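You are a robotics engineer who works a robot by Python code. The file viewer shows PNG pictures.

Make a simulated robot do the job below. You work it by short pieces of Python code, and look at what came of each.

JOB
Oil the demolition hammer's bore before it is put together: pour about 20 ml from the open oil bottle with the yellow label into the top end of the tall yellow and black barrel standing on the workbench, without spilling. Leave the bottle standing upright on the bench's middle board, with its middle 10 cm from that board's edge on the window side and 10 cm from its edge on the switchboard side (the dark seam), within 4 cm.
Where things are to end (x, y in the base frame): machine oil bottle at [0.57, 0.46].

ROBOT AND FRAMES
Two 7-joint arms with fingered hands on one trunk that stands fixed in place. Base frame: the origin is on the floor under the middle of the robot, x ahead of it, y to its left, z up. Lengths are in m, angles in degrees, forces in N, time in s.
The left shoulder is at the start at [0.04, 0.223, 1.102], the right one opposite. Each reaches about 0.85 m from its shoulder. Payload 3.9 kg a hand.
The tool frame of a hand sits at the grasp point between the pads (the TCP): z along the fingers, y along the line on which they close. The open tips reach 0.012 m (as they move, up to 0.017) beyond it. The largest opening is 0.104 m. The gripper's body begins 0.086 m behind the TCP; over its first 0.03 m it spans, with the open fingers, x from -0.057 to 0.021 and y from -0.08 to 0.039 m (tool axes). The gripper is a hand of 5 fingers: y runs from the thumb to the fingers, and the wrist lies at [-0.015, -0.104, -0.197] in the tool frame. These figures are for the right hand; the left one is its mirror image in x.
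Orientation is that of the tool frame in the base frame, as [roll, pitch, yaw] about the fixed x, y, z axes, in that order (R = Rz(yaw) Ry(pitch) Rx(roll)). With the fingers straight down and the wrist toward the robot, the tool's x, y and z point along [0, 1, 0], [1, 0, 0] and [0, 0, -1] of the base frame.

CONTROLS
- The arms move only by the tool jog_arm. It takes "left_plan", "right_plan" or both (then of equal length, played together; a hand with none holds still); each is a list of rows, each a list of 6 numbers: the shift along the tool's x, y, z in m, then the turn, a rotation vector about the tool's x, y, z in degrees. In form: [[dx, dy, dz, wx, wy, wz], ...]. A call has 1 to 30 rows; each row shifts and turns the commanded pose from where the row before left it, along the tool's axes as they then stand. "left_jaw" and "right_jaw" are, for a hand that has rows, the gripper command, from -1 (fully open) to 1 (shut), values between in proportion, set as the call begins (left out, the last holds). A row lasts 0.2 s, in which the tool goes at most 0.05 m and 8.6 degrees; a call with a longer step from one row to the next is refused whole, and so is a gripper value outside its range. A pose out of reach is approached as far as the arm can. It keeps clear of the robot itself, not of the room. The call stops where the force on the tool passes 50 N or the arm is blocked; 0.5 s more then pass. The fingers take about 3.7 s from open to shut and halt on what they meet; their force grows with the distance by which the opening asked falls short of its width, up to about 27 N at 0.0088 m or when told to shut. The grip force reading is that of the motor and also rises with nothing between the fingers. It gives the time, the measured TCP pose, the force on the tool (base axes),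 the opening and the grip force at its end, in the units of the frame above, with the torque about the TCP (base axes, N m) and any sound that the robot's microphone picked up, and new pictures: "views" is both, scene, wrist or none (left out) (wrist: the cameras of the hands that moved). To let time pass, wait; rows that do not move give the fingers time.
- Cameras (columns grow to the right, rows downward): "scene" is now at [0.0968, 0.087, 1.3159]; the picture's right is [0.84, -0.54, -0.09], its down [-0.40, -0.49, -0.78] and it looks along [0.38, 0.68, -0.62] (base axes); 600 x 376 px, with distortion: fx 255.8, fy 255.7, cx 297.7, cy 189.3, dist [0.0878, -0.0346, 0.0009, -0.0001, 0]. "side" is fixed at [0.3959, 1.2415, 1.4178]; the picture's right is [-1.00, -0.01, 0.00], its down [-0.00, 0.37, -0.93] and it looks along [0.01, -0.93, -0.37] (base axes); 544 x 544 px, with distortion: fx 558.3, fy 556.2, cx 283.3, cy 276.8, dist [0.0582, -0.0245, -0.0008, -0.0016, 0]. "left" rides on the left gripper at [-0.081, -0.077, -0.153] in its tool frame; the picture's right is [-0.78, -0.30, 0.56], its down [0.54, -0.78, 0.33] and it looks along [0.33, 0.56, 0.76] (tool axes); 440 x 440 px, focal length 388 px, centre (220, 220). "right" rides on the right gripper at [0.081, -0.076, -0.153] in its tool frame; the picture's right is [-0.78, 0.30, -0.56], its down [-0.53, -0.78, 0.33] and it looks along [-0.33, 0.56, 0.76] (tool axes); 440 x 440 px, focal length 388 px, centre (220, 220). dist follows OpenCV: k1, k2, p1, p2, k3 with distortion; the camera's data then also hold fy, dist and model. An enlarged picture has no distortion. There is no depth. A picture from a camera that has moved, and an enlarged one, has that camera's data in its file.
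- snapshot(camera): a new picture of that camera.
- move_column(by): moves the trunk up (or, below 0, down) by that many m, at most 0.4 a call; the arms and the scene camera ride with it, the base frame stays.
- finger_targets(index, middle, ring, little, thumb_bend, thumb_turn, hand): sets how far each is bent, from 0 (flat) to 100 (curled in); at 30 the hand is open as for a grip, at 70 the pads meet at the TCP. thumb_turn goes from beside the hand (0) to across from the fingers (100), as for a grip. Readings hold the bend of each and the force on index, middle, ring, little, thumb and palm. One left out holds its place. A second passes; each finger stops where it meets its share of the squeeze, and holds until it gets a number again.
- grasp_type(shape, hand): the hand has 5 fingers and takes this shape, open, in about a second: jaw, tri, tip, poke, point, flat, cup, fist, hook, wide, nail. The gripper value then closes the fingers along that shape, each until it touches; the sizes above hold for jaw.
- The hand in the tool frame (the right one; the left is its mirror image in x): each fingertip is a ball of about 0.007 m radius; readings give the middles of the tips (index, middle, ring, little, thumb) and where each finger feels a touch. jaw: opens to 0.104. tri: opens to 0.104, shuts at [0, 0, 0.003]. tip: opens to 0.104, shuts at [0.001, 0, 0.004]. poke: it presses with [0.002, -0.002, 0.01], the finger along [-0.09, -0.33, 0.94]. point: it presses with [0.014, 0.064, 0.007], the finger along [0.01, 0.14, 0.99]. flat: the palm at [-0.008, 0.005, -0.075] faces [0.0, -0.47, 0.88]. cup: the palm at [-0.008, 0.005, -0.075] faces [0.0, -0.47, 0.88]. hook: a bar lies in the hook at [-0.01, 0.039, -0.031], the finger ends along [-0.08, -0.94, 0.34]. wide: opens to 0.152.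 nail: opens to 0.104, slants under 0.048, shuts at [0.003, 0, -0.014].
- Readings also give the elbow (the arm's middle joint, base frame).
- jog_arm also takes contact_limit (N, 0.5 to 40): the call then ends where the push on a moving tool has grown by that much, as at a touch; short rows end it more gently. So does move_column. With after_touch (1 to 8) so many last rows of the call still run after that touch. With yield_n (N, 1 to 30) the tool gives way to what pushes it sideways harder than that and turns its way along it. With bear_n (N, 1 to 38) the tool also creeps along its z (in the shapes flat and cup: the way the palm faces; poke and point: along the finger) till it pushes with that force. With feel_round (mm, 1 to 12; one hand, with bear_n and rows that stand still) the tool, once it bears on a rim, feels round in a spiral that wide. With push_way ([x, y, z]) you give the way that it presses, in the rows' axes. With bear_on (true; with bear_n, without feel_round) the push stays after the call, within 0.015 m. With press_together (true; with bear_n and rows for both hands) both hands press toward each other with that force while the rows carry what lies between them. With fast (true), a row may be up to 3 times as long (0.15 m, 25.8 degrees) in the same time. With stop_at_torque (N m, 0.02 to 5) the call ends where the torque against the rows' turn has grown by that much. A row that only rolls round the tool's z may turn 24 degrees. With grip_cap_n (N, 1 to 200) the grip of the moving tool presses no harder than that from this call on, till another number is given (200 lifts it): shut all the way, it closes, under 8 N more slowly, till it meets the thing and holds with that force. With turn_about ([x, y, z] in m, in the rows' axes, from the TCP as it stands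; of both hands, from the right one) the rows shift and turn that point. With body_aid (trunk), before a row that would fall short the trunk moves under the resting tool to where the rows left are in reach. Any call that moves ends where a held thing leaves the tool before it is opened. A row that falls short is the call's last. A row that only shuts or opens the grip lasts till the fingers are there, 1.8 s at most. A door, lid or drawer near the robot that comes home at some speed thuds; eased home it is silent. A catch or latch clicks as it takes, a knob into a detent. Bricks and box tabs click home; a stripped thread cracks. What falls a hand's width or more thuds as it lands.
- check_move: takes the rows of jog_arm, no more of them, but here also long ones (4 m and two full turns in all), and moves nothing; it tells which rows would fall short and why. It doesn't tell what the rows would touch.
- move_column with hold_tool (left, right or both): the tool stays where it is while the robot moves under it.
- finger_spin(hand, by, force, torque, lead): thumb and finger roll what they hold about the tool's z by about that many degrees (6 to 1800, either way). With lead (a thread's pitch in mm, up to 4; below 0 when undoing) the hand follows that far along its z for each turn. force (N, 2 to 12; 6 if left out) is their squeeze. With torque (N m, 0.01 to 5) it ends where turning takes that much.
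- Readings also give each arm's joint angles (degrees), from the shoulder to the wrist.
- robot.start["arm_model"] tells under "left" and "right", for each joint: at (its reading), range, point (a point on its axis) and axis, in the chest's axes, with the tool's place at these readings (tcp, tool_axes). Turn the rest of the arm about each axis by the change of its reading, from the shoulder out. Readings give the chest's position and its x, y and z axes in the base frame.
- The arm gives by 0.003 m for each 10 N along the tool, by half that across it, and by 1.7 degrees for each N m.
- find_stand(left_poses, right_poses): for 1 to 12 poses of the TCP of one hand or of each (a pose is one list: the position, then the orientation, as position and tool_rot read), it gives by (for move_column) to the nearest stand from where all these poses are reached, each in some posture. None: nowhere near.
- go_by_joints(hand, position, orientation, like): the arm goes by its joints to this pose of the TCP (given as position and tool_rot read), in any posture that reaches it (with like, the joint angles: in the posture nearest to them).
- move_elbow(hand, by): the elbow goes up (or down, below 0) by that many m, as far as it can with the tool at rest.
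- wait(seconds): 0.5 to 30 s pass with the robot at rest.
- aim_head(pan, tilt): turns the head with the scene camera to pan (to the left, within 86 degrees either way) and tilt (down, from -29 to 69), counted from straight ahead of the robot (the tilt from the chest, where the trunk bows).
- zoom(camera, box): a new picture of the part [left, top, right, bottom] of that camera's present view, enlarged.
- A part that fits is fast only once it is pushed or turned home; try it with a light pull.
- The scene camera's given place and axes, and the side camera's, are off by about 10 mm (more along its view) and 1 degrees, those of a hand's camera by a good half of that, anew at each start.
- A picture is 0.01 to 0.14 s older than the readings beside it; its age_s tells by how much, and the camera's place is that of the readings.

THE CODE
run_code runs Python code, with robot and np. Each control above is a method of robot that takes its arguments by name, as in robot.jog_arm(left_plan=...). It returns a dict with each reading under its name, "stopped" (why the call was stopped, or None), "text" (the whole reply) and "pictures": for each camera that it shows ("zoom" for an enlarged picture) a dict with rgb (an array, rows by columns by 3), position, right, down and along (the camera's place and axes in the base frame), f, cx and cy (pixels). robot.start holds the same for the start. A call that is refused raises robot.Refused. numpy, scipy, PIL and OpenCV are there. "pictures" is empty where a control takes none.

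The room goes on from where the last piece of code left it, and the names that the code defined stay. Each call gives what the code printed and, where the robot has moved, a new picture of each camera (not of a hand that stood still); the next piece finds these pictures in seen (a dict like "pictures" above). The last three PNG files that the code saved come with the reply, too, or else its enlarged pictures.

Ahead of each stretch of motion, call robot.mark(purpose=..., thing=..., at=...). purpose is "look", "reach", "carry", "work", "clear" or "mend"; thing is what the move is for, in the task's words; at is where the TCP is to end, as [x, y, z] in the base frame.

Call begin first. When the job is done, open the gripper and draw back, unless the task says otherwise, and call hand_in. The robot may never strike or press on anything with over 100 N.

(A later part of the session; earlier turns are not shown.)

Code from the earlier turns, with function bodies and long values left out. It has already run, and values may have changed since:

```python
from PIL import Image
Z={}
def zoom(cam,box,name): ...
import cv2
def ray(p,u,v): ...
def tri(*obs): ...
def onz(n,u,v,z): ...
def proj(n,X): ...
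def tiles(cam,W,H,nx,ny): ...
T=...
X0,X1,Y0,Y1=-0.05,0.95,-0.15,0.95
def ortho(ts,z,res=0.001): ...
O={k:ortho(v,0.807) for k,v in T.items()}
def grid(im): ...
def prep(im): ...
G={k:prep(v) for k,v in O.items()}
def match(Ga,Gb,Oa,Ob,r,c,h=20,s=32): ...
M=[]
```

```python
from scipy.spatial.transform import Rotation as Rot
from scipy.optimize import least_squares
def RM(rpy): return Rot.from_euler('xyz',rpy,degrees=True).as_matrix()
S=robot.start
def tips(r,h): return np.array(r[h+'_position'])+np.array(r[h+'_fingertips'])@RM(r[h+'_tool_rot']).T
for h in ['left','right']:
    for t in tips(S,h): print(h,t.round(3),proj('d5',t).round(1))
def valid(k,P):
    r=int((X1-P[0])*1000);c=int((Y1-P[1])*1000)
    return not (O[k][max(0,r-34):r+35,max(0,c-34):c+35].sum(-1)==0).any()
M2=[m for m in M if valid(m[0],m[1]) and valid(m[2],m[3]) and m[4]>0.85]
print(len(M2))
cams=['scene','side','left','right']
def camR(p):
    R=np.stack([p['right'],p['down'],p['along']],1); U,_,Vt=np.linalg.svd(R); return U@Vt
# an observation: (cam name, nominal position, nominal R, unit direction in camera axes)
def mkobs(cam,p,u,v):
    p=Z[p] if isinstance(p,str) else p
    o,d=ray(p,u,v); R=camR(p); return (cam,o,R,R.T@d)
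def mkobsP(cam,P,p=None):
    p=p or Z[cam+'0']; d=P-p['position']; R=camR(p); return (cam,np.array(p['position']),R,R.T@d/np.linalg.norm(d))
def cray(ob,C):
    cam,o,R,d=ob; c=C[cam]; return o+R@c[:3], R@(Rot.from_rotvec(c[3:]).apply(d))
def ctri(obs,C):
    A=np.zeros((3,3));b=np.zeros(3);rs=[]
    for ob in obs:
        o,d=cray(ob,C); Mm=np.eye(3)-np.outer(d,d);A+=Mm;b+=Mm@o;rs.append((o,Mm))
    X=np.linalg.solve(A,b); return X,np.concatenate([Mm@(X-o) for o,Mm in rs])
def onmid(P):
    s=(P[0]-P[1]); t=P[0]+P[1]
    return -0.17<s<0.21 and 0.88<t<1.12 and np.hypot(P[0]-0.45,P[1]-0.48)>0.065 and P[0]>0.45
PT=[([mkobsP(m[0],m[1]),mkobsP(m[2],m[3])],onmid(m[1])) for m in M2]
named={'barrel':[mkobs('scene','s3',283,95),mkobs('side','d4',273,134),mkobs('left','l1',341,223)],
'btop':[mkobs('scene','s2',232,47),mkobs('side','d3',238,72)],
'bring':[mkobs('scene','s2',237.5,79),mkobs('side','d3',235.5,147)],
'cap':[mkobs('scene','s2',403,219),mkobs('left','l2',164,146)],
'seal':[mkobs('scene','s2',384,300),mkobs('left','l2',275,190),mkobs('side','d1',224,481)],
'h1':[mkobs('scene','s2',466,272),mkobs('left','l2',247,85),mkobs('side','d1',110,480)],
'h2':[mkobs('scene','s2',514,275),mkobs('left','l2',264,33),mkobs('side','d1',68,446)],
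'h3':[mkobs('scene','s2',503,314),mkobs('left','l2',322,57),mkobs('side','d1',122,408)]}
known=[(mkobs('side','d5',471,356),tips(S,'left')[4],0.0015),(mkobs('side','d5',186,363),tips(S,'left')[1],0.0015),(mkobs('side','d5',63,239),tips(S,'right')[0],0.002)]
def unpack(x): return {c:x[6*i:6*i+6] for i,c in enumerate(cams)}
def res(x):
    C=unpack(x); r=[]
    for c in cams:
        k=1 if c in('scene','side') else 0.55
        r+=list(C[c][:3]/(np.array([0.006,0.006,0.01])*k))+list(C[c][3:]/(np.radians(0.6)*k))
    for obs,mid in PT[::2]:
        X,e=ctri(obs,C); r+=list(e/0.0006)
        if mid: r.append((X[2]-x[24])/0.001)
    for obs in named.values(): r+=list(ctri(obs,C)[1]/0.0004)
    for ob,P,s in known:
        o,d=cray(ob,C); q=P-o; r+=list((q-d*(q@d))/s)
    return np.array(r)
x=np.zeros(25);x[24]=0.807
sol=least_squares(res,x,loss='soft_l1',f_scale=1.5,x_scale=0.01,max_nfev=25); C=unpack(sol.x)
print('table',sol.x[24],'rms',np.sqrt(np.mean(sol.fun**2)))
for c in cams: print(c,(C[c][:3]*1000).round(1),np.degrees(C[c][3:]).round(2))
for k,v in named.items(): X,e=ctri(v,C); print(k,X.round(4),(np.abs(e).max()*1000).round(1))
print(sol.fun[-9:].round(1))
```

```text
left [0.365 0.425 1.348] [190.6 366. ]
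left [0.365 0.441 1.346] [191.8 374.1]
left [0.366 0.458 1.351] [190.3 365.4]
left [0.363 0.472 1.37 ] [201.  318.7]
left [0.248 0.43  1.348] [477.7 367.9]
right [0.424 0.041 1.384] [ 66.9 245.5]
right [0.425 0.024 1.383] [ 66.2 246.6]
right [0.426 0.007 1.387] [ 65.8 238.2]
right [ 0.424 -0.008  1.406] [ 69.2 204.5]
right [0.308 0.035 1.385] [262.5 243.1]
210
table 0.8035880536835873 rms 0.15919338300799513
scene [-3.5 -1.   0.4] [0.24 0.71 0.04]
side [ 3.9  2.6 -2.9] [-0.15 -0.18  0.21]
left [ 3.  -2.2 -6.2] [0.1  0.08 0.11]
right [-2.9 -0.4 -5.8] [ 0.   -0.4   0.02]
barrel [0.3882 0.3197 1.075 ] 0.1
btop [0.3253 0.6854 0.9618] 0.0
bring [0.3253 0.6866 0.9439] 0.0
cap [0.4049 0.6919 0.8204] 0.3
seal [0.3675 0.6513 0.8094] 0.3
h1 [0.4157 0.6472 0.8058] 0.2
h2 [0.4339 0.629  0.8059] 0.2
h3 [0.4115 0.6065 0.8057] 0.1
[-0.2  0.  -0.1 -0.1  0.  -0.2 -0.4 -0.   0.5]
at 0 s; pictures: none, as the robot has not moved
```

```python
def corr(p,cam):
    p=dict(Z[p] if isinstance(p,str) else p); R=camR(p); c=C[cam]
    p['position']=np.array(p['position'])+R@c[:3]; R2=R@Rot.from_rotvec(c[3:]).as_matrix()
    p['right'],p['down'],p['along']=R2.T; return p
B=np.array([0.3253,0.6862])
def rect(p,B,z0=0.77,z1=0.99,w=0.045,res=0.00025):
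    # picture on the vertical plane through the axis, facing the camera
    a=B-p['position'][:2]; a/=np.linalg.norm(a); r=np.array([a[1],-a[0]])
    ss=np.arange(-w,w,res); zs=np.arange(z1,z0,-res); ZZ,SS=np.meshgrid(zs,ss,indexing='ij')
    P=np.stack([B[0]+SS*r[0],B[1]+SS*r[1],ZZ],-1); q=P-p['position']; al=q@p['along']
    u=(p['cx']+p['f']*(q@p['right'])/al).astype(np.float32); v=(p['cy']+p['f']*(q@p['down'])/al).astype(np.float32)
    im=cv2.remap(p['rgb'],u,v,cv2.INTER_CUBIC)
    for z in np.arange(np.ceil(z0*100)/100,z1,0.01):
        y=int(round((z1-z)/res)); cv2.line(im,(0,y),(12,y),(0,0,255),1); cv2.putText(im,'%.2f'%z,(14,y+4),0,0.4,(0,0,255),1); cv2.line(im,(int(w/res)-3,y),(int(w/res)+3,y),(0,0,255),1)
    return im
a=rect(corr('s2','scene'),B); b=rect(corr('d3','side'),B); c=rect(corr('d1','side'),B)
Image.fromarray(np.hstack([a,b,c])).save('prof.png')
im=Z['s2']['rgb'][20:350,170:360]; im=cv2.resize(im,None,fx=3,fy=3,interpolation=cv2.INTER_CUBIC)
im2=np.clip((im.astype(float)-70)*2.2,0,255).astype(np.uint8)
Image.fromarray(np.hstack([im,im2])).save('s2big.png')
```

```text
at 0 s; pictures: prof.png, s2big.png
```

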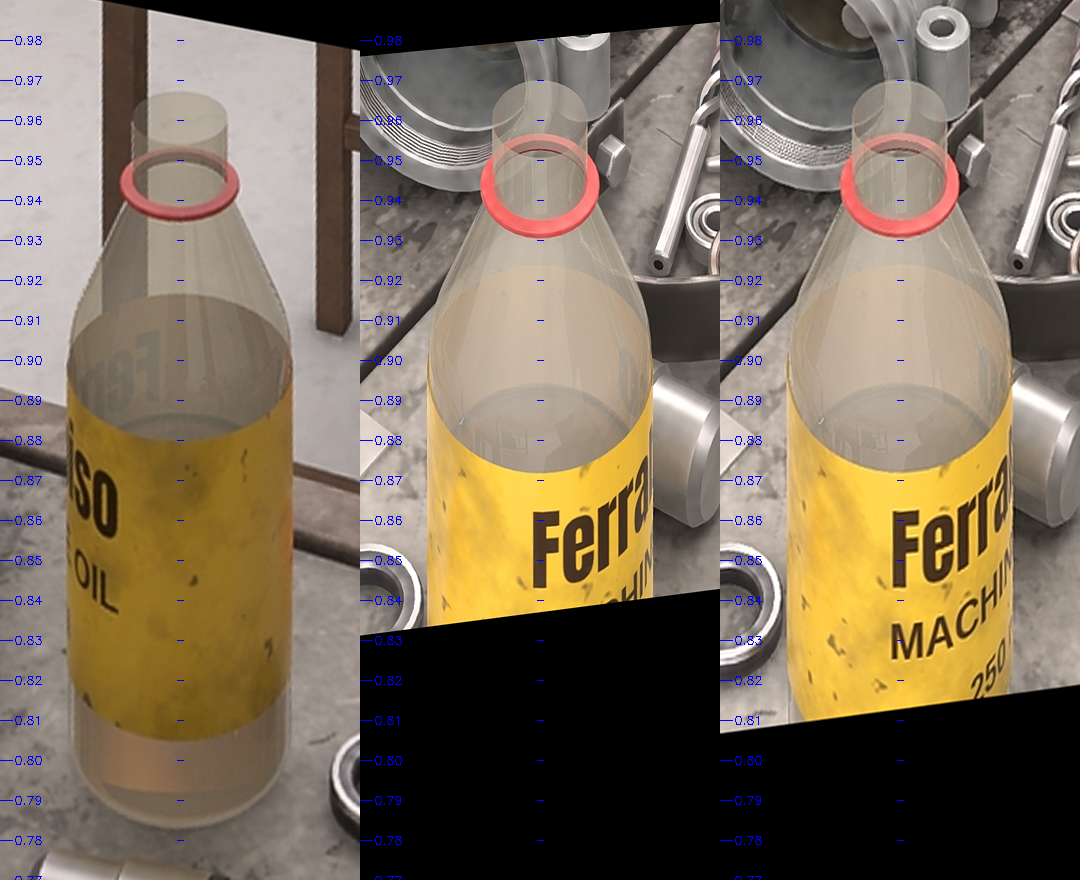

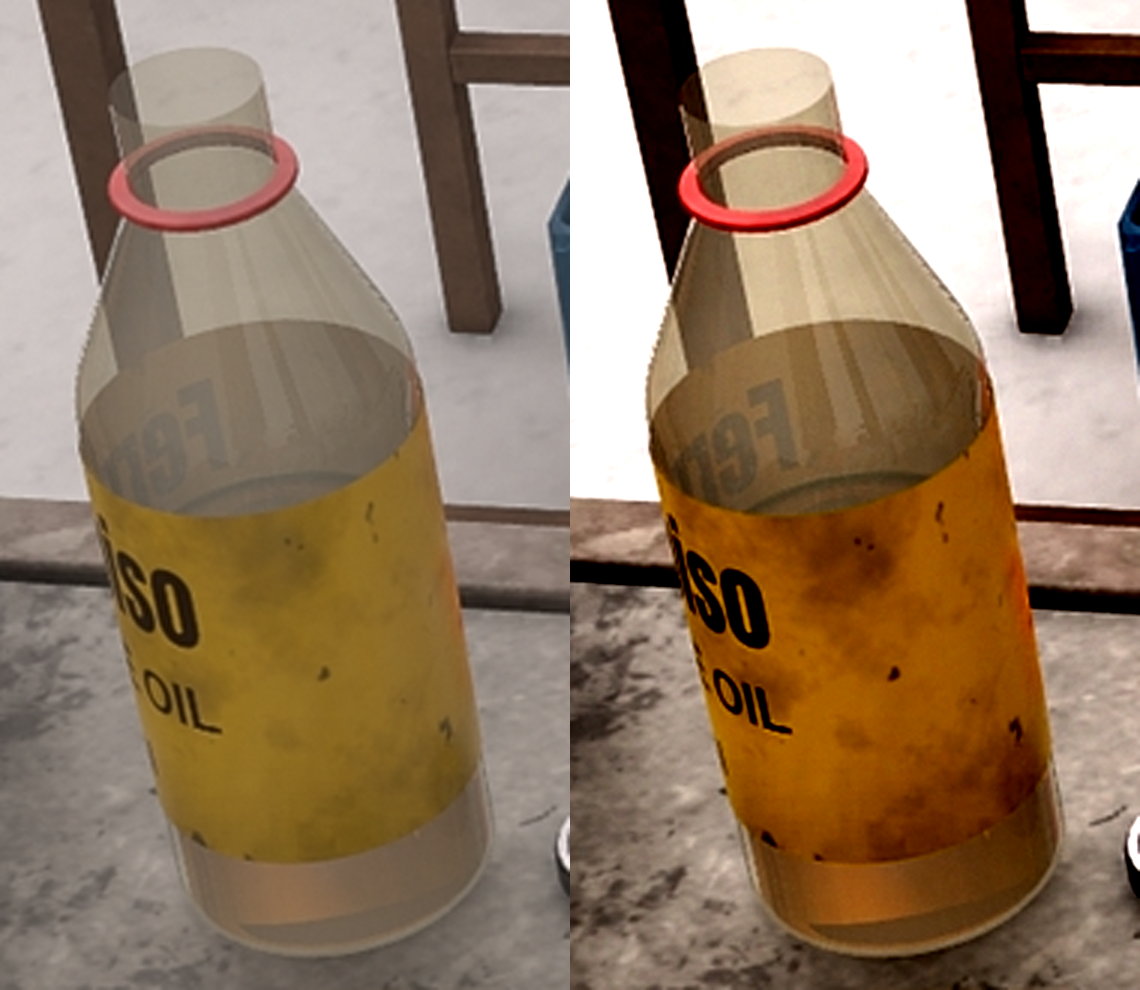

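```python
def zoom(cam,box,name,save=True):
    r=robot.zoom(camera=cam,box=box); p=r['pictures']['zoom']; Z[name]=p
    if save: Image.fromarray(p['rgb']).save(name+'.png')
    return p
zoom('scene',[90,120,290,245],'s4')
zoom('side',[364,364,544,544],'d6')
zoom('scene',[220,185,400,298],'s5')
r=robot.check_move(left_plan=[[0.05,0,0.05,0,0,0]])
print(r)
```

```text
{'stopped': None, 'text': 'every row is in reach\nleft fingertips at the last pose, as now bent (base frame): [[0.365, 0.473, 1.299], [0.366, 0.49, 1.298], [0.366, 0.507, 1.302], [0.363, 0.522, 1.321], [0.248, 0.479, 1.3]]', 'every row is in reach': '', 'left fingertips at the last pose, as now bent (base frame)': [[0.365, 0.473, 1.299], [0.366, 0.49, 1.298], [0.366, 0.507, 1.302], [0.363, 0.522, 1.321], [0.248, 0.479, 1.3]], 'pictures': {}}
at 0 s; pictures: scene, side, s4.png, d6.png, s5.png
```

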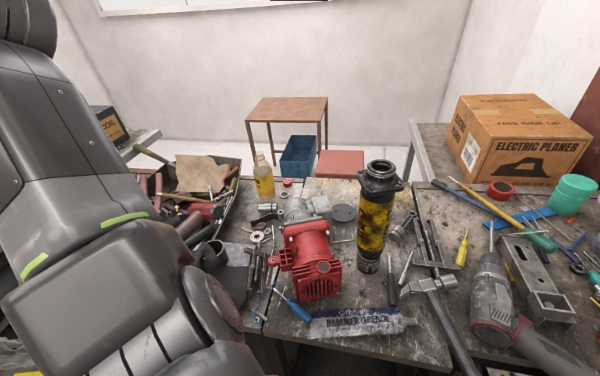

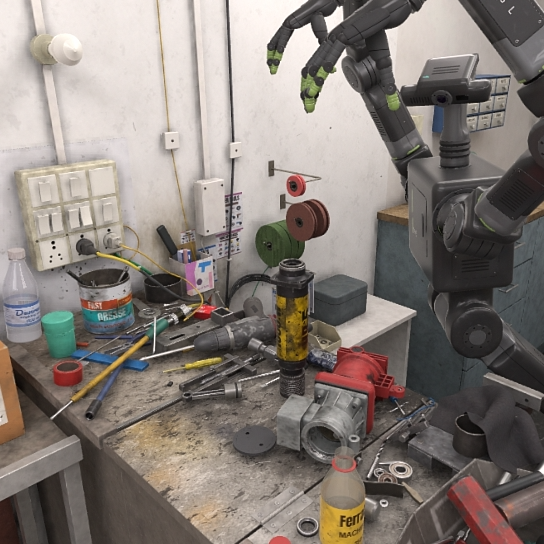

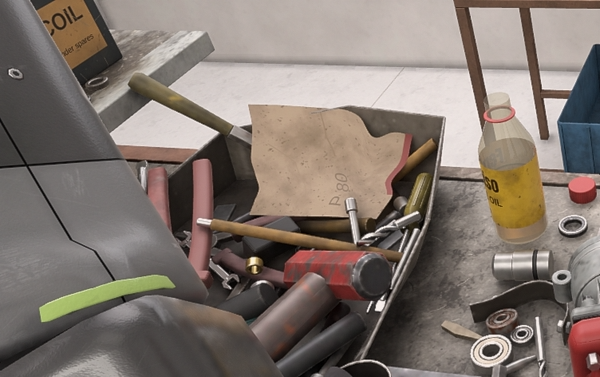

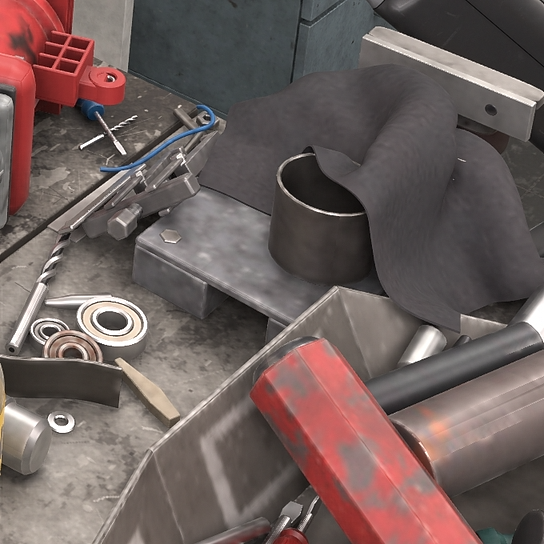

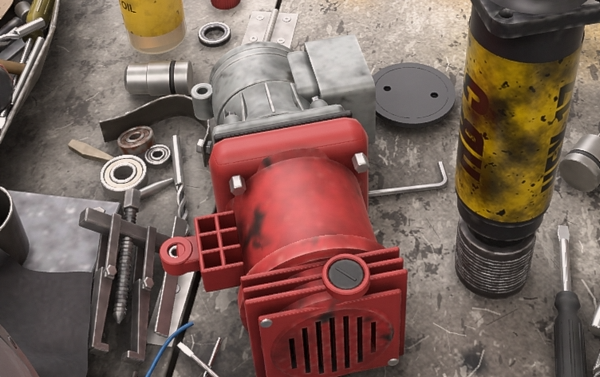

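```python
def t2(*a):
    X,e=ctri([mkobs(*o) for o in a],C); return X.round(3),round(np.abs(e).max()*1000,1)
print('hammer end',t2(('scene','s4',372,274),('side','d6',288,358)))
print('motor cap',t2(('scene','s5',346,272),('side','d2',469,350)))
print('red flange L',t2(('scene','s5',220,146),('side','d1',440,14)))
print('gear boss',t2(('scene','s5',202,88),('side','d1',376,194)))
print('box corner',t2(('scene','s5',355,36),('side','d1',122,109)))
print('pipe',t2(('scene','scene0',212,248),('side','d6',325,185)))
sc=corr('s4','scene'); sd=corr('d6','side')
for z in [0.85,0.87,0.89,0.91]:
    print(z,'scene rim',onz(sc,445,117,z)[:2],onz(sc,428,215,z)[:2],onz(sc,362,355,z)[:2],'side rim',onz(sd,152,450,z)[:2],onz(sd,337,288,z)[:2],onz(sd,98,540,z)[:2])
AM=S['arm_model']['left']
q0=np.array(AM['at']); PTS=np.array(AM['point']); AX=np.array(AM['axis']); AX/=np.linalg.norm(AX,axis=1)[:,None]; RNG=np.array(AM['range'])
def orth(R): U,_,Vt=np.linalg.svd(R); return U@Vt
RT0=orth(np.array(AM['tool_axes']).T)
CH=(np.array(S['chest position']),orth(np.array(S['chest axes']).T))
def rod(a,t):
    K=np.array([[0,-a[2],a[1]],[a[2],0,-a[0]],[-a[1],a[0],0]]); return np.eye(3)+np.sin(t)*K+(1-np.cos(t))*K@K
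def fk(q,ch=None):
    ch=ch or CH
    R=ch[1].copy(); t=ch[0].copy(); P=[];A=[]
    for i in range(7):
        P.append(R@PTS[i]+t);A.append(R@AX[i])
        Ri=rod(AX[i],np.radians(q[i]-q0[i])); t=t+R@(PTS[i]-Ri@PTS[i]); R=R@Ri
    return R@np.array(AM['tcp'])+t,R@RT0,np.array(P),np.array(A)
p,R,P,A=fk(q0); print(p,Rot.from_matrix(R).as_euler('xyz',degrees=True)); print(P.round(3))
def ik(p,R,q,ch=None,it=60,center=0.0):
    q=np.array(q,float); mid=RNG.mean(1); half=(RNG[:,1]-RNG[:,0])/2
    for k in range(it):
        pp,RR,P,A=fk(q,ch); e=np.r_[p-pp,0.3*Rot.from_matrix(R@RR.T).as_rotvec()]
        if np.linalg.norm(e)<2e-4 and (k>1 or center==0): break
        J=np.vstack([np.cross(A,pp-P).T,0.3*A.T]); Ji=J.T@np.linalg.inv(J@J.T+1e-4*np.eye(6))
        dq=Ji@e
        if center and k<2: dq+=(np.eye(7)-Ji@J)@(-center*((q-mid)/half)**5)
        dq*=min(1,0.3/np.abs(dq).max()); q=np.clip(q+np.degrees(dq),RNG[:,0],RNG[:,1])
    return q,np.linalg.norm(e)
```

```text
hammer end (array([0.162, 0.635, 0.872]), np.float64(0.5))
motor cap (array([0.267, 0.322, 0.901]), np.float64(0.1))
red flange L (array([0.256, 0.444, 0.905]), np.float64(2.0))
gear boss (array([0.295, 0.537, 0.867]), np.float64(0.1))
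box corner (array([0.412, 0.496, 0.884]), np.float64(0.8))
pipe (array([0.111, 0.518, 0.878]), np.float64(0.6))
0.85 scene rim [0.33   0.8736] [0.2399 0.7105] [0.124  0.5725] side rim [0.2282 0.6683] [0.1154 0.5622] [0.2603 0.7171]
0.87 scene rim [0.3199 0.84  ] [0.2336 0.6839] [0.1227 0.5518] side rim [0.234  0.6886] [0.1251 0.5864] [0.2649 0.7357]
0.89 scene rim [0.3098 0.8064] [0.2274 0.6573] [0.1215 0.5311] side rim [0.2398 0.709 ] [0.1349 0.6105] [0.2696 0.7544]
0.91 scene rim [0.2997 0.7728] [0.2212 0.6307] [0.1202 0.5104] side rim [0.2456 0.7294] [0.1447 0.6346] [0.2742 0.773 ]
[0.30569406 0.42714034 1.35191826] [-1.79994263e+02 -6.58393110e-02  9.00509813e+01]
[[0.039 0.153 1.102]
 [0.039 0.222 1.102]
 [0.025 0.298 1.163]
 [0.007 0.467 1.318]
 [0.065 0.47  1.398]
 [0.201 0.442 1.549]
 [0.234 0.442 1.505]]
at 0 s; pictures: none, as the robot has not moved
```

```python
def Rgrasp(az,pitch):
    a=np.radians(az);p=np.radians(pitch)
    z=np.array([np.cos(a)*np.cos(p),np.sin(a)*np.cos(p),-np.sin(p)]); y=np.array([-np.sin(a),np.cos(a),0]); return np.stack([np.cross(y,z),y,z],1)
def Rtilt(phi,th):
    f=np.radians(phi); return rod(np.array([-np.sin(f),np.cos(f),0]),np.radians(th))
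BT=np.array([0.3882,0.3197,1.075])
def track(poses,q,ch=None):
    out=[];E=0
    for p,R in poses:
        q,e=ik(p,R,q,ch,center=0.05); out.append(q);E=max(E,e)
    return np.array(out),E
def interp(p0,R0,p1,R1,n):
    w=Rot.from_matrix(R1@R0.T).as_rotvec()
    return [(p0+(p1-p0)*s,Rot.from_rotvec(w*s).as_matrix()@R0) for s in np.arange(1,n+1)/n]
pS,RS=np.array(S['left_position']),RM(S['left_tool_rot'])
np.set_printoptions(suppress=True,linewidth=170)
QG={}
for pitch in [20,30,40]:
    for az in [-20,0,20,40,60]:
        Q,E=track(interp(pS,RS,np.array([0.325,0.686,0.885]),Rgrasp(az,pitch),25),q0); P=fk(Q[-1])[2]; QG[pitch,az]=Q[-1]
        print('grasp',pitch,az,Q[-1].round(),round(E,3),'elbow',P[3].round(2),'wrist',P[5].round(2))
for pitch in [20,30,40]:
    for az in [-80,-60,-40,-20]:
        Q,E=track(interp(np.array([0.325,0.686,0.885]),Rgrasp(0,pitch),np.array([0.57,0.46,0.885]),Rgrasp(az,pitch),25),QG[pitch,0]); P=fk(Q[-1])[2]
        print('place',pitch,az,Q[-1].round(),round(E,3),'elbow',P[3].round(2),'wrist',P[5].round(2))
pitch=30
for az in [-80,-60,-40,-20,0]:
    for beta in [-90,-60,-30,0,30]:
        phi=az+beta; R0=Rgrasp(az,pitch); poses=[]
        for th in np.arange(30,87,7):
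            Rt=Rtilt(phi,th); poses.append((BT+[0,0,0.03]-Rt@[0,0,0.075],Rt@R0))
        Q,E=track(interp(np.array([0.325,0.686,0.885]),Rgrasp(0,pitch),*poses[0],20)+poses,QG[pitch,0]); P=fk(Q[-1])[2]
        print('pour az',az,'beta',beta,Q[-1].round(),round(E,3),'elbow',P[3].round(2),'wrist',P[5].round(2),'maxstep',np.abs(np.diff(Q,axis=0)).max().round())
```

```text
grasp 20 -20 [ 13.  25.  81.  92.  60. -76.  22.] 0.0 elbow [0.08 0.38 0.82] wrist [0.11 0.65 0.94]
grasp 20 0 [ 17.  13.  78. 107.  39. -65.  36.] 0.0 elbow [0.1  0.32 0.79] wrist [0.13 0.58 0.94]
grasp 20 20 [ 21.   4.  71. 116.  10. -53.  56.] 0.001 elbow [0.13 0.26 0.79] wrist [0.18 0.52 0.94]
grasp 20 40 [ 23.  -0.  60. 115. -30. -49.  88.] 0.001 elbow [0.15 0.24 0.79] wrist [0.25 0.48 0.94]
grasp 20 60 [ 19.   9.  41. 107. -59. -72. 125.] 0.002 elbow [0.13 0.29 0.79] wrist [0.32 0.47 0.94]
grasp 30 -20 [  9.  28.  76.  95.  54. -77.  26.] 0.001 elbow [0.06 0.39 0.82] wrist [0.12 0.65 0.97]
grasp 30 0 [ 11.  18.  72. 109.  32. -69.  45.] 0.001 elbow [0.07 0.34 0.8 ] wrist [0.15 0.58 0.97]
grasp 30 20 [ 12.  13.  62. 117.   2. -64.  69.] 0.002 elbow [0.08 0.31 0.79] wrist [0.19 0.53 0.97]
grasp 30 40 [ 129.  110. -139.  116.    6.  -88.  172.] 0.0 elbow [-0.04  0.53  1.03] wrist [0.26 0.49 0.97]
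grasp 30 60 [ 129.   91. -147.  108.   26. -105.  172.] 0.117 elbow [0.05 0.55 1.09] wrist [0.32 0.48 0.97]
grasp 40 -20 [  5.  32.  72.  98.  49. -78.  31.] 0.002 elbow [0.04 0.41 0.83] wrist [0.14 0.64 1.  ]
grasp 40 0 [  5.  25.  66. 110.  27. -74.  53.] 0.003 elbow [0.04 0.38 0.81] wrist [0.16 0.58 1.  ]
grasp 40 20 [ 106.  116. -116.  116.   17.  -64.  153.] 0.0 elbow [-0.09  0.52  1.07] wrist [0.21 0.53 1.  ]
grasp 40 40 [  95.  103. -108.  114.   23.  -87.  172.] 0.001 elbow [-0.02  0.55  1.1 ] wrist [0.27 0.5  1.  ]
grasp 40 60 [  95.   91. -108.  105.   35. -104.  172.] 0.067 elbow [0.05 0.55 1.1 ] wrist [0.33 0.49 1.  ]
place 20 -80 [ 45.  35.  30.  49.  77. -88.  -2.] 0.0 elbow [0.22 0.42 0.91] wrist [0.43 0.63 0.94]
place 20 -60 [ 32.  24.  40.  77.  66. -75.  16.] 0.0 elbow [0.18 0.37 0.84] wrist [0.38 0.57 0.94]
place 20 -40 [ 27.  12.  43.  95.  46. -65.  31.] 0.0 elbow [0.17 0.3  0.81] wrist [0.36 0.5  0.94]
place 20 -20 [ 29.  -3.  44. 106.  19. -55.  43.] 0.0 elbow [0.18 0.22 0.8 ] wrist [0.36 0.43 0.94]
place 30 -80 [ 43.  38.  23.  56.  77. -85.  -0.] 0.0 elbow [0.21 0.43 0.91] wrist [0.44 0.62 0.97]
place 30 -60 [ 30.  29.  32.  81.  63. -74.  21.] 0.0 elbow [0.17 0.39 0.85] wrist [0.39 0.56 0.97]
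place 30 -40 [ 25.  19.  35.  98.  40. -67.  39.] 0.0 elbow [0.16 0.34 0.82] wrist [0.37 0.49 0.97]
place 30 -20 [ 26.   6.  34. 107.  10. -63.  55.] 0.0 elbow [0.17 0.27 0.8 ] wrist [0.37 0.42 0.97]
place 40 -80 [ 41.  42.  16.  62.  76. -82.   2.] 0.0 elbow [0.19 0.44 0.92] wrist [0.44 0.6  1.  ]
place 40 -60 [ 29.  36.  23.  84.  60. -72.  26.] 0.0 elbow [0.16 0.42 0.87] wrist [0.4  0.55 1.  ]
place 40 -40 [ 24.  28.  25.  99.  35. -69.  48.] 0.0 elbow [0.15 0.38 0.84] wrist [0.38 0.48 1.  ]
place 40 -20 [ 26.  17.  23. 107.   7. -72.  65.] 0.0 elbow [0.16 0.33 0.82] wrist [0.38 0.42 1.  ]
pour az -80 beta -90 [ 31.  12.  43. 105. 111. -74. -47.] 0.0 elbow [0.19 0.31 0.82] wrist [0.34 0.49 1.  ] maxstep 8.0
pour az -80 beta -60 [ 16.  34.  42. 126.  86. -61. -32.] 0.0 elbow [0.1  0.42 0.85] wrist [0.25 0.47 1.1 ] maxstep 8.0
pour az -80 beta -30 [  8.  70.  39. 139.  58. -78.  15.] 0.0 elbow [0.06 0.53 1.  ] wrist [0.22 0.38 1.21] maxstep 4.0
pour az -80 beta 0 [  4. 117.  29. 127.  83. -89.  47.] 0.0 elbow [0.06 0.51 1.26] wrist [0.28 0.3  1.28] maxstep 7.0
pour az -80 beta 30 [  -8.  133.   27.  105.  115. -101.   52.] 0.0 elbow [0.11 0.46 1.32] wrist [0.38 0.32 1.31] maxstep 9.0
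pour az -60 beta -90 [ 19.  12.  44. 118. 105. -55. -50.] 0.0 elbow [0.13 0.31 0.8 ] wrist [0.28 0.47 1.  ] maxstep 11.0
pour az -60 beta -60 [  3.  38.  44. 140.  56. -50.  -6.] 0.0 elbow [0.04 0.43 0.85] wrist [0.2  0.41 1.1 ] maxstep 6.0
pour az -60 beta -30 [  6.  86.  34. 144.  47. -92.  45.] 0.02 elbow [0.06 0.55 1.09] wrist [0.22 0.33 1.21] maxstep 4.0
pour az -60 beta 0 [  0. 127.  30. 127.  90. -97.  67.] 0.0 elbow [0.08 0.48 1.3 ] wrist [0.3  0.27 1.28] maxstep 9.0
pour az -60 beta 30 [  -9.  133.   28.  105.  121. -106.   72.] 0.0 elbow [0.11 0.46 1.32] wrist [0.38 0.32 1.31] maxstep 10.0
pour az -40 beta -90 [-16.  42.  31. 131.  65.   8.  -7.] 0.044 elbow [-0.03  0.45  0.88] wrist [0.24 0.42 1.  ] maxstep 14.0
pour az -40 beta -60 [ -3.  42.  38. 144.  17. -61.  24.] 0.088 elbow [0.02 0.45 0.87] wrist [0.21 0.38 1.09] maxstep 4.0
pour az -40 beta -30 [  9. 123.  19. 144.  57. -94.  87.] 0.048 elbow [0.05 0.49 1.29] wrist [0.24 0.26 1.22] maxstep 18.0
pour az -40 beta 0 [ -1. 140.  26. 123. 102. -98.  85.] 0.013 elbow [0.09 0.42 1.36] wrist [0.32 0.24 1.28] maxstep 21.0
pour az -40 beta 30 [  -7.  135.   25.  105.  130. -106.   91.] 0.0 elbow [0.11 0.45 1.33] wrist [0.38 0.32 1.31] maxstep 13.0
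pour az -20 beta -90 [ -6.  19.  31. 141.  -2. -12.  33.] 0.132 elbow [-0.01  0.34  0.8 ] wrist [0.21 0.36 1.  ] maxstep 9.0
pour az -20 beta -60 [ 10.  46.  12. 144. -16. -92.  32.] 0.145 elbow [0.07 0.46 0.88] wrist [0.25 0.32 1.08] maxstep 6.0
pour az -20 beta -30 [ 168.   47. -142.  143.   73. -115.  106.] 0.089 elbow [0.12 0.45 1.32] wrist [0.25 0.2  1.21] maxstep 34.0
pour az -20 beta 0 [  -8.  144.   30.  118.  113. -108.  103.] 0.049 elbow [0.12 0.41 1.36] wrist [0.35 0.22 1.28] maxstep 16.0
pour az -20 beta 30 [  -9.  133.   28.  105.  136. -108.  114.] 0.029 elbow [0.12 0.46 1.32] wrist [0.38 0.32 1.31] maxstep 12.0
pour az 0 beta -90 [ -6.  16.  18. 144. -53. -31.  59.] 0.118 elbow [-0.01  0.32  0.79] wrist [0.22 0.31 0.99] maxstep 6.0
pour az 0 beta -60 [ 28.  17. -11. 144. -59. -96.   3.] 0.108 elbow [0.18 0.31 0.82] wrist [0.27 0.21 1.09] maxstep 7.0
pour az 0 beta -30 [  55.  -12.   -7.  133.  -98. -106.  -25.] 0.076 elbow [0.29 0.15 0.91] wrist [0.3  0.16 1.21] maxstep 13.0
pour az 0 beta 0 [ -15.  146.   33.  111.  124. -115.  120.] 0.052 elbow [0.15 0.4  1.36] wrist [0.39 0.22 1.28] maxstep 35.0
pour az 0 beta 30 [ -12.  129.   34.  105.  142. -108.  139.] 0.042 elbow [0.12 0.47 1.3 ] wrist [0.39 0.32 1.31] maxstep 21.0
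at 0 s; pictures: none, as the robot has not moved
```

```python
CH2=(CH[0]+[0,0,0.17],CH[1])
def handsph(op):
    s=[];h=op/2+0.007
    for x,dz in [(-0.006,0),(0.011,0.001),(0.028,-0.003),(0.044,-0.02)]:
        s+=[(x,h,0.007+dz,0.008),(x,0.5*h+0.026,-0.011+dz,0.009),(x,0.25*h+0.03,-0.031+dz,0.01),(x,0.032,-0.052+dz*0.8,0.01),(x,0.024,-0.072+dz*0.6,0.012),(x,0,-0.098,0.016),(x*0.8,-0.03,-0.118,0.02)]
    s+=[(0,-h,0.006,0.009),(0,-0.6*h-0.022,-0.018,0.011),(0,-0.046,-0.055,0.015),(0,-0.036,-0.088,0.02),(0.015,-0.062,-0.14,0.04),(0.015,-0.104,-0.197,0.052),(-0.086,-0.085,-0.164,0.032),(-0.04,-0.08,-0.16,0.02)]
    return np.array(s)
RIM=np.array([[0.122,0.575,0.868],[0.234,0.686,0.868],[0.265,0.735,0.868],[0.321,0.843,0.868]])
def segd(P,a,b):
    t=np.clip((P-a)@(b-a)/((b-a)@(b-a)),0,1); return np.linalg.norm(P-a-t[:,None]*(b-a),axis=1)
def d_rim(p,R,op):
    s=handsph(op); P=p+s[:,:3]@R.T; P[:,2]=np.maximum(P[:,2],0.868)
    return min((segd(P,RIM[i],RIM[i+1])-s[:,3]).min() for i in range(3))
def d_cyl(P,r,ztop):
    dr=np.maximum(np.linalg.norm(P[:,:2]-BT[:2],axis=1)-r,0); return np.hypot(dr,np.maximum(P[:,2]-ztop,0))
def d_barrelP(P): return np.minimum(d_cyl(P,0.025,BT[2]),d_cyl(P,0.043,BT[2]-0.022))
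def d_barrel(p,R,op=0.056):
    s=handsph(op); P=p+s[:,:3]@R.T; return (d_barrelP(P)-s[:,3]).min()
def occl(p,R,cam,X):
    s=handsph(0.056); P=p+s[:,:3]@R.T; return (segd(P,cam,X)-s[:,3]).min()
for pitch in [25,30,35,40]:
    print(pitch,[(az,round(d_rim(np.r_[B,0.885],Rgrasp(az,pitch),0.085)*1000)) for az in range(-70,70,15)])
pitch=30
for az in [-60,-50,-40]:
  for seed in ([10,45,50,70,60,-70,10],[10,60,30,70,60,-70,10]):
    q,e=ik(np.r_[B,0.885],Rgrasp(az,pitch),seed,CH2); P=fk(q,CH2)[2]; print('grasp',az,q.round(),round(e,3),P[3].round(2),P[5].round(2))
qg,e=ik(np.r_[B,0.885],Rgrasp(-50,pitch),[10,45,50,70,60,-70,10],CH2)
for az in [-110,-95,-80,-65]:
    for beta in [-75,-60,-45,-30,0]:
        phi=az+beta; R0=Rgrasp(az,pitch); poses=[]
        for th in np.arange(51,87,7):
            Rt=Rtilt(phi,th); poses.append((BT+[0,0,0.027]-Rt@[0,0,0.08],Rt@R0))
        Q,E=track(interp(np.r_[B,0.885],Rgrasp(-50,pitch),*poses[0],20)+poses,qg,CH2); P=fk(Q[-1],CH2)[2]; p,R=poses[-1]
        print(az,beta,Q[-1].round(),round(E,3),'el',P[3].round(2),'wr',P[5].round(2),'clr',round(d_barrel(p,R)*1000),'scene',round(occl(p,R,np.array([0.097,0.087,1.486]),BT+[0,0,0.012])*1000),'side',round(occl(p,R,np.array([0.396,1.24,1.418]),BT+[0,0,0.012])*1000))
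print(robot.wait.__doc__)
```

```text
25 [(-70, 3), (-55, 1), (-40, -3), (-25, -2), (-10, -9), (5, -10), (20, -6), (35, 3), (50, 12), (65, 20)]
30 [(-70, 12), (-55, 9), (-40, 4), (-25, -1), (-10, -6), (5, -5), (20, -5), (35, 2), (50, 11), (65, 20)]
35 [(-70, 21), (-55, 17), (-40, 10), (-25, 3), (-10, 0), (5, -3), (20, -3), (35, 2), (50, 11), (65, 20)]
40 [(-70, 30), (-55, 23), (-40, 15), (-25, 8), (-10, 3), (5, -3), (20, -3), (35, 2), (50, 11), (65, 20)]
grasp -60 [  7.  58.  27.  19. 122. -81. -38.] 0.022 [0.06 0.5  1.1 ] [0.14 0.77 0.98]
grasp -60 [  7.  59.  19.  19. 130. -80. -39.] 0.022 [0.06 0.51 1.11] [0.14 0.77 0.98]
grasp -50 [ 10.  47.  63.  30.  84. -79. -30.] 0.0 [0.06 0.48 1.06] [0.13 0.76 0.97]
grasp -50 [  8.  48.  57.  30.  92. -77. -30.] 0.0 [0.06 0.48 1.07] [0.13 0.76 0.97]
grasp -40 [  5.  37.  68.  50.  81. -72. -17.] 0.0 [0.04 0.43 1.02] [0.12 0.72 0.97]
grasp -40 [  1.  38.  63.  50.  88. -68. -17.] 0.0 [0.03 0.44 1.02] [0.12 0.72 0.97]
-110 -75 [  27.   17.   37.   78.  116. -100.  -74.] 0.0 el [0.17 0.33 0.99] wr [0.4  0.52 1.05] clr 20 scene 64 side 15
-110 -60 [ 20.  20.  38.  93. 107. -89. -74.] 0.0 el [0.13 0.35 0.98] wr [0.35 0.52 1.1 ] clr 26 scene 67 side -19
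-110 -45 [ 12.  25.  37. 109.  94. -78. -67.] 0.0 el [0.09 0.37 0.98] wr [0.3  0.5  1.15] clr 34 scene 70 side -11
-110 -30 [  5.  34.  34. 122.  76. -70. -49.] 0.0 el [0.05 0.41 1.01] wr [0.27 0.46 1.2 ] clr 39 scene 72 side -14
-110 0 [ 12.  68.   8. 133.  50. -85.   6.] 0.0 el [0.07 0.53 1.15] wr [0.29 0.36 1.28] clr 46 scene 5 side 6
-95 -75 [ 22.  12.  43.  89. 111. -90. -74.] 0.0 el [0.14 0.31 0.97] wr [0.34 0.51 1.05] clr 20 scene 64 side -3
-95 -60 [ 14.  16.  43. 104. 100. -79. -71.] 0.0 el [0.09 0.32 0.96] wr [0.3 0.5 1.1] clr 26 scene 67 side -17
-95 -45 [  5.  22.  41. 120.  84. -67. -59.] 0.0 el [0.05 0.35 0.97] wr [0.26 0.47 1.15] clr 34 scene 70 side 2
-95 -30 [ -2.  32.  36. 132.  59. -65. -33.] 0.0 el [0.02 0.41 1.  ] wr [0.24 0.42 1.2 ] clr 39 scene 69 side 7
-95 0 [ 18.  74.  -2. 137.  44. -92.  26.] 0.0 el [0.08 0.54 1.18] wr [0.28 0.34 1.28] clr 46 scene -23 side 26
-80 -75 [ 16.   7.  48. 100. 107. -80. -75.] 0.0 el [0.11 0.28 0.96] wr [0.3  0.5  1.05] clr 20 scene 64 side -15
-80 -60 [  7.  11.  46. 115.  93. -66. -68.] 0.0 el [0.06 0.3  0.95] wr [0.25 0.47 1.1 ] clr 26 scene 67 side 5
-80 -45 [ -3.  18.  41. 130.  68. -56. -47.] 0.0 el [0.01 0.34 0.97] wr [0.22 0.43 1.15] clr 34 scene 70 side 14
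-80 -30 [ -6.  31.  33. 141.  37. -65. -14.] 0.0 el [-0.   0.4  1. ] wr [0.22 0.38 1.2 ] clr 39 scene 51 side 21
-80 0 [  32.   72.  -17.  139.   40. -107.   41.] 0.0 el [0.1  0.53 1.18] wr [0.28 0.31 1.28] clr 46 scene -12 side 6
-65 -75 [ 10.   1.  50. 110. 103. -67. -77.] 0.0 el [0.07 0.25 0.95] wr [0.25 0.47 1.05] clr 20 scene 64 side -1
-65 -60 [ -2.   7.  44. 126.  83. -50. -64.] 0.0 el [0.01 0.27 0.95] wr [0.22 0.43 1.1 ] clr 26 scene 67 side 24
-65 -45 [ -9.  14.  37. 139.  44. -49. -29.] 0.0 el [-0.03  0.32  0.96] wr [0.2  0.39 1.15] clr 34 scene 63 side 28
-65 -30 [ -6.  30.  25. 144.  14. -73.   3.] 0.032 el [-0.    0.39  0.99] wr [0.22 0.35 1.19] clr 39 scene 35 side 18
-65 0 [  63.   75.  -52.  139.   45. -115.   63.] 0.006 el [0.13 0.53 1.23] wr [0.29 0.28 1.28] clr 46 scene 12 side -4
None
at 0 s; pictures: none, as the robot has not moved
```

```python
robot.mark(purpose='reach',thing='machine oil bottle',at=[0.325,0.686,0.887])
r=robot.move_column(by=0.14,hold_tool='left')
print(r['text'])
```

```text
time: 2.7
left_position: [0.3061, 0.4317, 1.3489]
left_tool_rot: [-180.0, 0.0, 90.1]
left_force: [-0.6, 0.5, 0.5]
left_ft_torque: [-0.02, 0.0, 0.02]
left_opening: 0.1034
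left_grip_force: 0.0
left_shape: jaw
left_bend: [30.0, 30.0, 30.0, 30.0, 30.0, 97.0]
left_finger forces: [0.0, 0.0, 0.0, 0.0, 0.1, 0.0]
left_fingertips: [[-0.0054, 0.0584, 0.0026], [0.0105, 0.0585, 0.0044], [0.0272, 0.0598, -0.0004], [0.042, 0.0566, -0.0189], [0.0, -0.0586, 0.0028]]
left_joint angles: [24.7, 109.3, 20.4, 104.4, 110.0, -92.0, 20.4]
left_elbow: [-0.018, 0.5306, 1.3603]
right_position: [0.3669, 0.0346, 1.525]
right_tool_rot: [-179.9, 0.1, 90.1]
right_force: [0.8, -0.5, 0.4]
right_ft_torque: [0.05, -0.02, 0.04]
right_opening: 0.1039
right_grip_force: 0.0
right_shape: jaw
right_bend: [30.0, 30.0, 30.0, 30.0, 30.0, 97.0]
right_finger forces: [0.0, 0.1, 0.1, 0.0, 0.0, 0.0]
right_fingertips: [[0.0057, 0.0578, 0.0032], [-0.0112, 0.0586, 0.0043], [-0.0284, 0.0592, 0.0], [-0.0431, 0.0573, -0.019], [0.0002, -0.0583, 0.0022]]
right_joint angles: [145.6, -1.2, -74.6, 49.5, -84.9, 113.0, -125.8]
right_elbow: [0.1938, -0.1958, 1.5208]
trunk travel left (down, up): [-0.361, 0.03]
chest position: [-0.0296, 0.0037, 1.247]
chest axes: [[1.0, 0.0, -0.0038], [0.0, 1.0, -0.0023], [0.0038, 0.0023, 1.0]]
head pan, tilt: [57.2, 35.3]
at 3 s; pictures: scene, right, side
```

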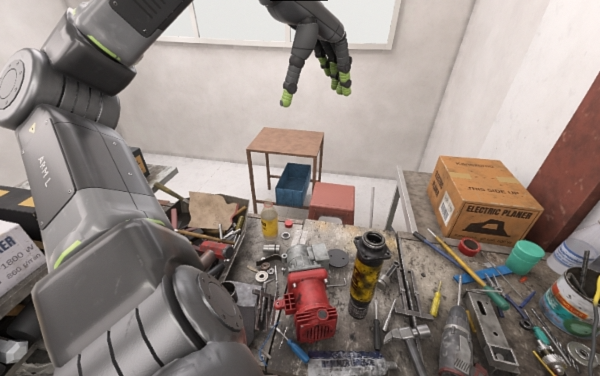

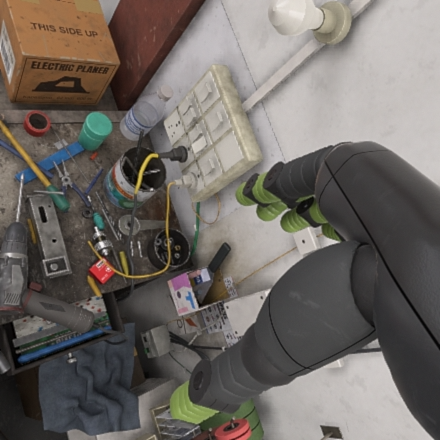

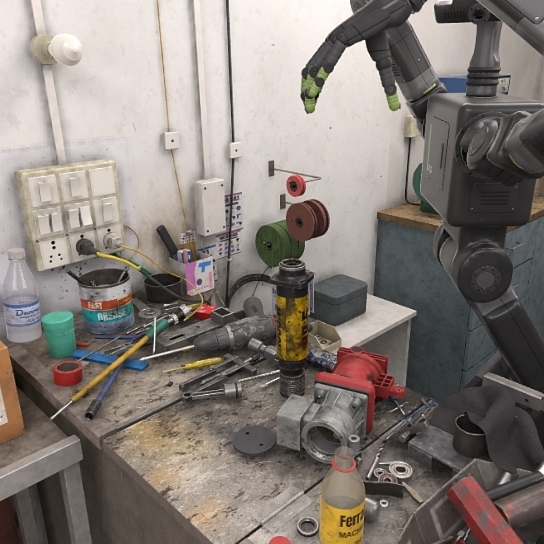

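```python
last=r
zoom('scene',[110,140,300,259],'s6')
zoom('scene',[220,190,320,252],'s7')
zoom('scene',[320,215,420,277],'s8')
print(Z['s6']['position'])
print(proj(corr('s7','scene'),[0.3253,0.6866,0.9439]),proj(corr('s8','scene'),BT))
```

```text
[0.046  0.0877 1.4667]
[288.2788353  90.0133688] [328.949992   138.24292437]
at 3 s; pictures: s6.png, s7.png, s8.png
```

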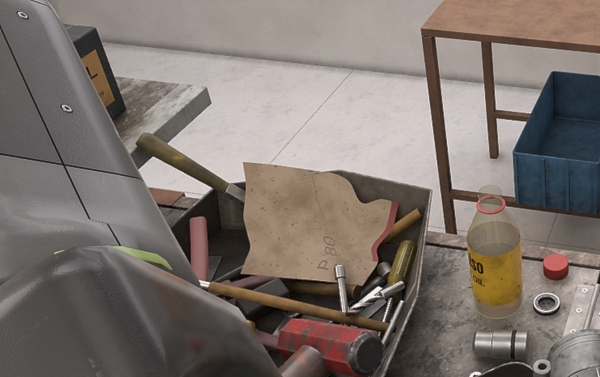

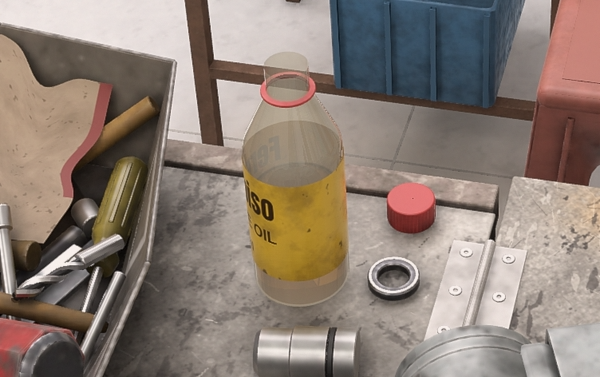

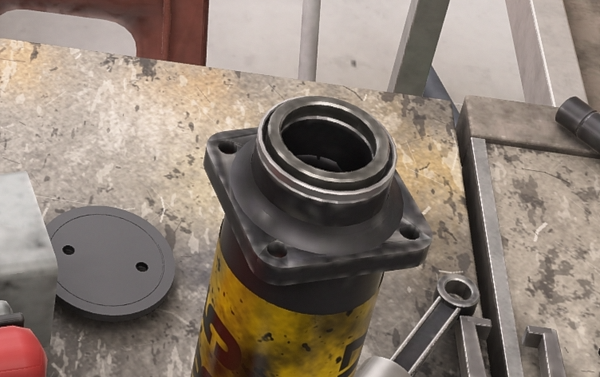

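```python
for n,a,b in [('shelf corner',(207,32),(207,87)),('box top',(96,2),(96,27)),('file end',(135,81),(143,141)),('paper TL',(249,105),(244,163)),('paper BL',(250,215),(241,274)),('paper TR',(412,135),(398,203)),('paper top',(350,111),(338,172)),('tray corner',(445,117),(432,189)),('socket',(351,201),(340,266)),('stick L',(199,221),(202,285)),('red handle',(202,161),(198,219)),('hammer',(372,274),(364,353)),('drill',(419,216),(402,285))]:
    print(n,t2(('scene','s4',*a),('scene','s6',*b)))
def chest(r): return (np.array(r['chest position']),orth(np.array(r['chest axes']).T))
def pose(r): return np.array(r['left_position']),RM(r['left_tool_rot'])
def rpy(R): return Rot.from_matrix(R).as_euler('xyz',degrees=True)
CH2=chest(last); qn=np.array(last['left_joint angles'])
print(fk(qn,CH2)[0],pose(last)[0])
for az in [-45,-40]:
  RG=Rgrasp(az,35); aG=np.array([np.cos(np.radians(az)),np.sin(np.radians(az)),0])
  PG=np.r_[B,0.887]; PPRE=PG-0.06*aG+[0,0,0.075]
  for p in [PG,PPRE]:
    q,e=ik(p,RG,[10,50,50,50,80,-75,-20],CH2); P=fk(q,CH2)[2]; print(az,q.round(),round(e,4),P[3].round(2),P[5].round(2))
  print([round(d_rim(PG+(PPRE-PG)*s,RG,0.09)*1000) for s in np.linspace(0,1,6)])
  for s in np.linspace(0,1,7):
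    p,R,P,A=fk(qn+(q-qn)*s,CH2); print(p.round(3),P[5].round(2),P[3].round(2),round(d_barrel(p,R,0.104),3))
```

```text
shelf corner (array([0.137, 1.084, 0.948]), np.float64(0.2))
box top (array([0.037, 1.394, 0.923]), np.float64(7.4))
file end (array([0.048, 0.98 , 0.959]), np.float64(0.2))
paper TL (array([0.141, 0.975, 0.895]), np.float64(0.1))
paper BL (array([0.093, 0.855, 0.834]), np.float64(0.2))
paper TR (array([0.28 , 0.847, 0.859]), np.float64(0.2))
paper top (array([0.24 , 0.941, 0.863]), np.float64(0.1))
tray corner (array([0.316, 0.826, 0.879]), np.float64(0.2))
socket (array([0.188, 0.802, 0.838]), np.float64(0.5))
stick L (array([0.051, 0.8  , 0.884]), np.float64(0.4))
red handle (array([0.073, 0.92 , 0.877]), np.float64(0.5))
hammer (array([0.161, 0.644, 0.864]), np.float64(1.1))
drill (array([0.241, 0.756, 0.819]), np.float64(0.3))
[0.30552156 0.42931339 1.35035641] [0.3061 0.4317 1.3489]
-45 [ -0.  41.  60.  52.  81. -71. -14.] 0.0 [0.02 0.45 1.01] [0.13 0.73 0.99]
-45 [ -5.  50.  67.  51.  83. -79. -10.] 0.0 [-0.    0.49  1.05] [0.09 0.78 1.06]
[14, 20, 28, 34, 44, 57]
[0.306 0.429 1.35 ] [0.2  0.44 1.55] [-0.02  0.53  1.36] 0.272
[0.342 0.469 1.357] [0.21 0.51 1.53] [0.01 0.55 1.31] 0.3
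[0.368 0.526 1.341] [0.22 0.59 1.49] [0.02 0.55 1.26] 0.301
[0.38  0.593 1.294] [0.21 0.67 1.42] [0.03 0.55 1.2 ] 0.301
[0.373 0.66  1.211] [0.19 0.73 1.32] [0.03 0.54 1.15] 0.301
[0.341 0.71  1.097] [0.15 0.77 1.2 ] [0.02 0.52 1.1 ] 0.315
[0.283 0.729 0.962] [0.09 0.78 1.06] [-0.    0.49  1.05] 0.339
-40 [ -3.  37.  61.  59.  79. -67.  -8.] 0.0 [0.01 0.44 1.  ] [0.13 0.72 0.99]
-40 [ -8.  45.  69.  60.  81. -75.  -3.] 0.0 [-0.01  0.47  1.03] [0.08 0.75 1.06]
[12, 18, 25, 31, 43, 58]
[0.306 0.429 1.35 ] [0.2  0.44 1.55] [-0.02  0.53  1.36] 0.272
[0.345 0.461 1.352] [0.21 0.51 1.53] [0.01 0.55 1.31] 0.293
[0.374 0.512 1.334] [0.22 0.58 1.48] [0.03 0.55 1.25] 0.286
[0.387 0.576 1.287] [0.22 0.65 1.41] [0.03 0.55 1.19] 0.282
[0.38  0.643 1.207] [0.19 0.71 1.31] [0.03 0.53 1.13] 0.281
[0.346 0.698 1.095] [0.15 0.75 1.19] [0.01 0.5  1.08] 0.299
[0.279 0.725 0.962] [0.08 0.75 1.06] [-0.01  0.47  1.03] 0.332
at 3 s; pictures: none, as the robot has not moved
```

```python
az=-45
RG=Rgrasp(az,35); aG=np.array([np.cos(np.radians(az)),np.sin(np.radians(az)),0])
PG=np.r_[B,0.887]; PPRE=PG-0.055*aG+[0,0,0.07]
q,e=ik(PPRE,RG,[10,50,50,50,80,-75,-20],CH2)
def d_bot(p,R,op,Bxy=B):
    s=handsph(op); P=p+s[:,:3]@R.T; rr=np.linalg.norm(P[:,:2]-Bxy,axis=1)
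    d=np.minimum(np.hypot(np.maximum(rr-0.028,0),np.maximum(P[:,2]-0.92,0)),np.hypot(np.maximum(rr-0.016,0),np.maximum(P[:,2]-0.961,0)))
    return (d-s[:,3]).min()
m=min(d_bot(*fk(qn+(q-qn)*s,CH2)[:2],0.104) for s in np.linspace(0,1,60)); print(m)
assert m>0.025
last=robot.go_by_joints(hand='left',position=PPRE.tolist(),orientation=rpy(RG).tolist(),like=q.tolist())
def show(r):
    print('stopped',r['stopped'])
    print('\n'.join(l for l in r['text'].split('\n') if not l.startswith('right') and not l.startswith('head')))
show(last); print(PPRE,rpy(RG))
```

```text
0.043364464332614344
stopped None
time: 5.9
left_position: [0.2869, 0.7256, 0.9569]
left_tool_rot: [179.8, 55.0, 134.8]
left_force: [-0.1, 0.4, 0.3]
left_ft_torque: [-0.01, -0.04, -0.03]
left_opening: 0.1036
left_grip_force: 0.0
left_shape: jaw
left_bend: [30.0, 30.0, 30.0, 30.0, 30.0, 97.0]
left_finger forces: [0.0, 0.0, 0.0, 0.0, 0.0, 0.0]
left_fingertips: [[-0.0054, 0.0584, 0.0026], [0.0105, 0.0585, 0.0044], [0.0272, 0.0598, -0.0004], [0.042, 0.0566, -0.0189], [0.0, -0.0586, 0.0028]]
left_joint angles: [-5.7, 48.7, 66.1, 52.6, 83.9, -77.7, -9.2]
left_elbow: [-0.0022, 0.4778, 1.0455]
trunk travel left (down, up): [-0.361, 0.03]
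chest position: [-0.0301, 0.0039, 1.2462]
chest axes: [[1.0, 0.0, -0.0038], [0.0, 1.0, -0.003], [0.0038, 0.003, 1.0]]
[0.28640913 0.72509087 0.957     ] [-180.   55.  135.]
at 6 s; pictures: scene, left, side
```

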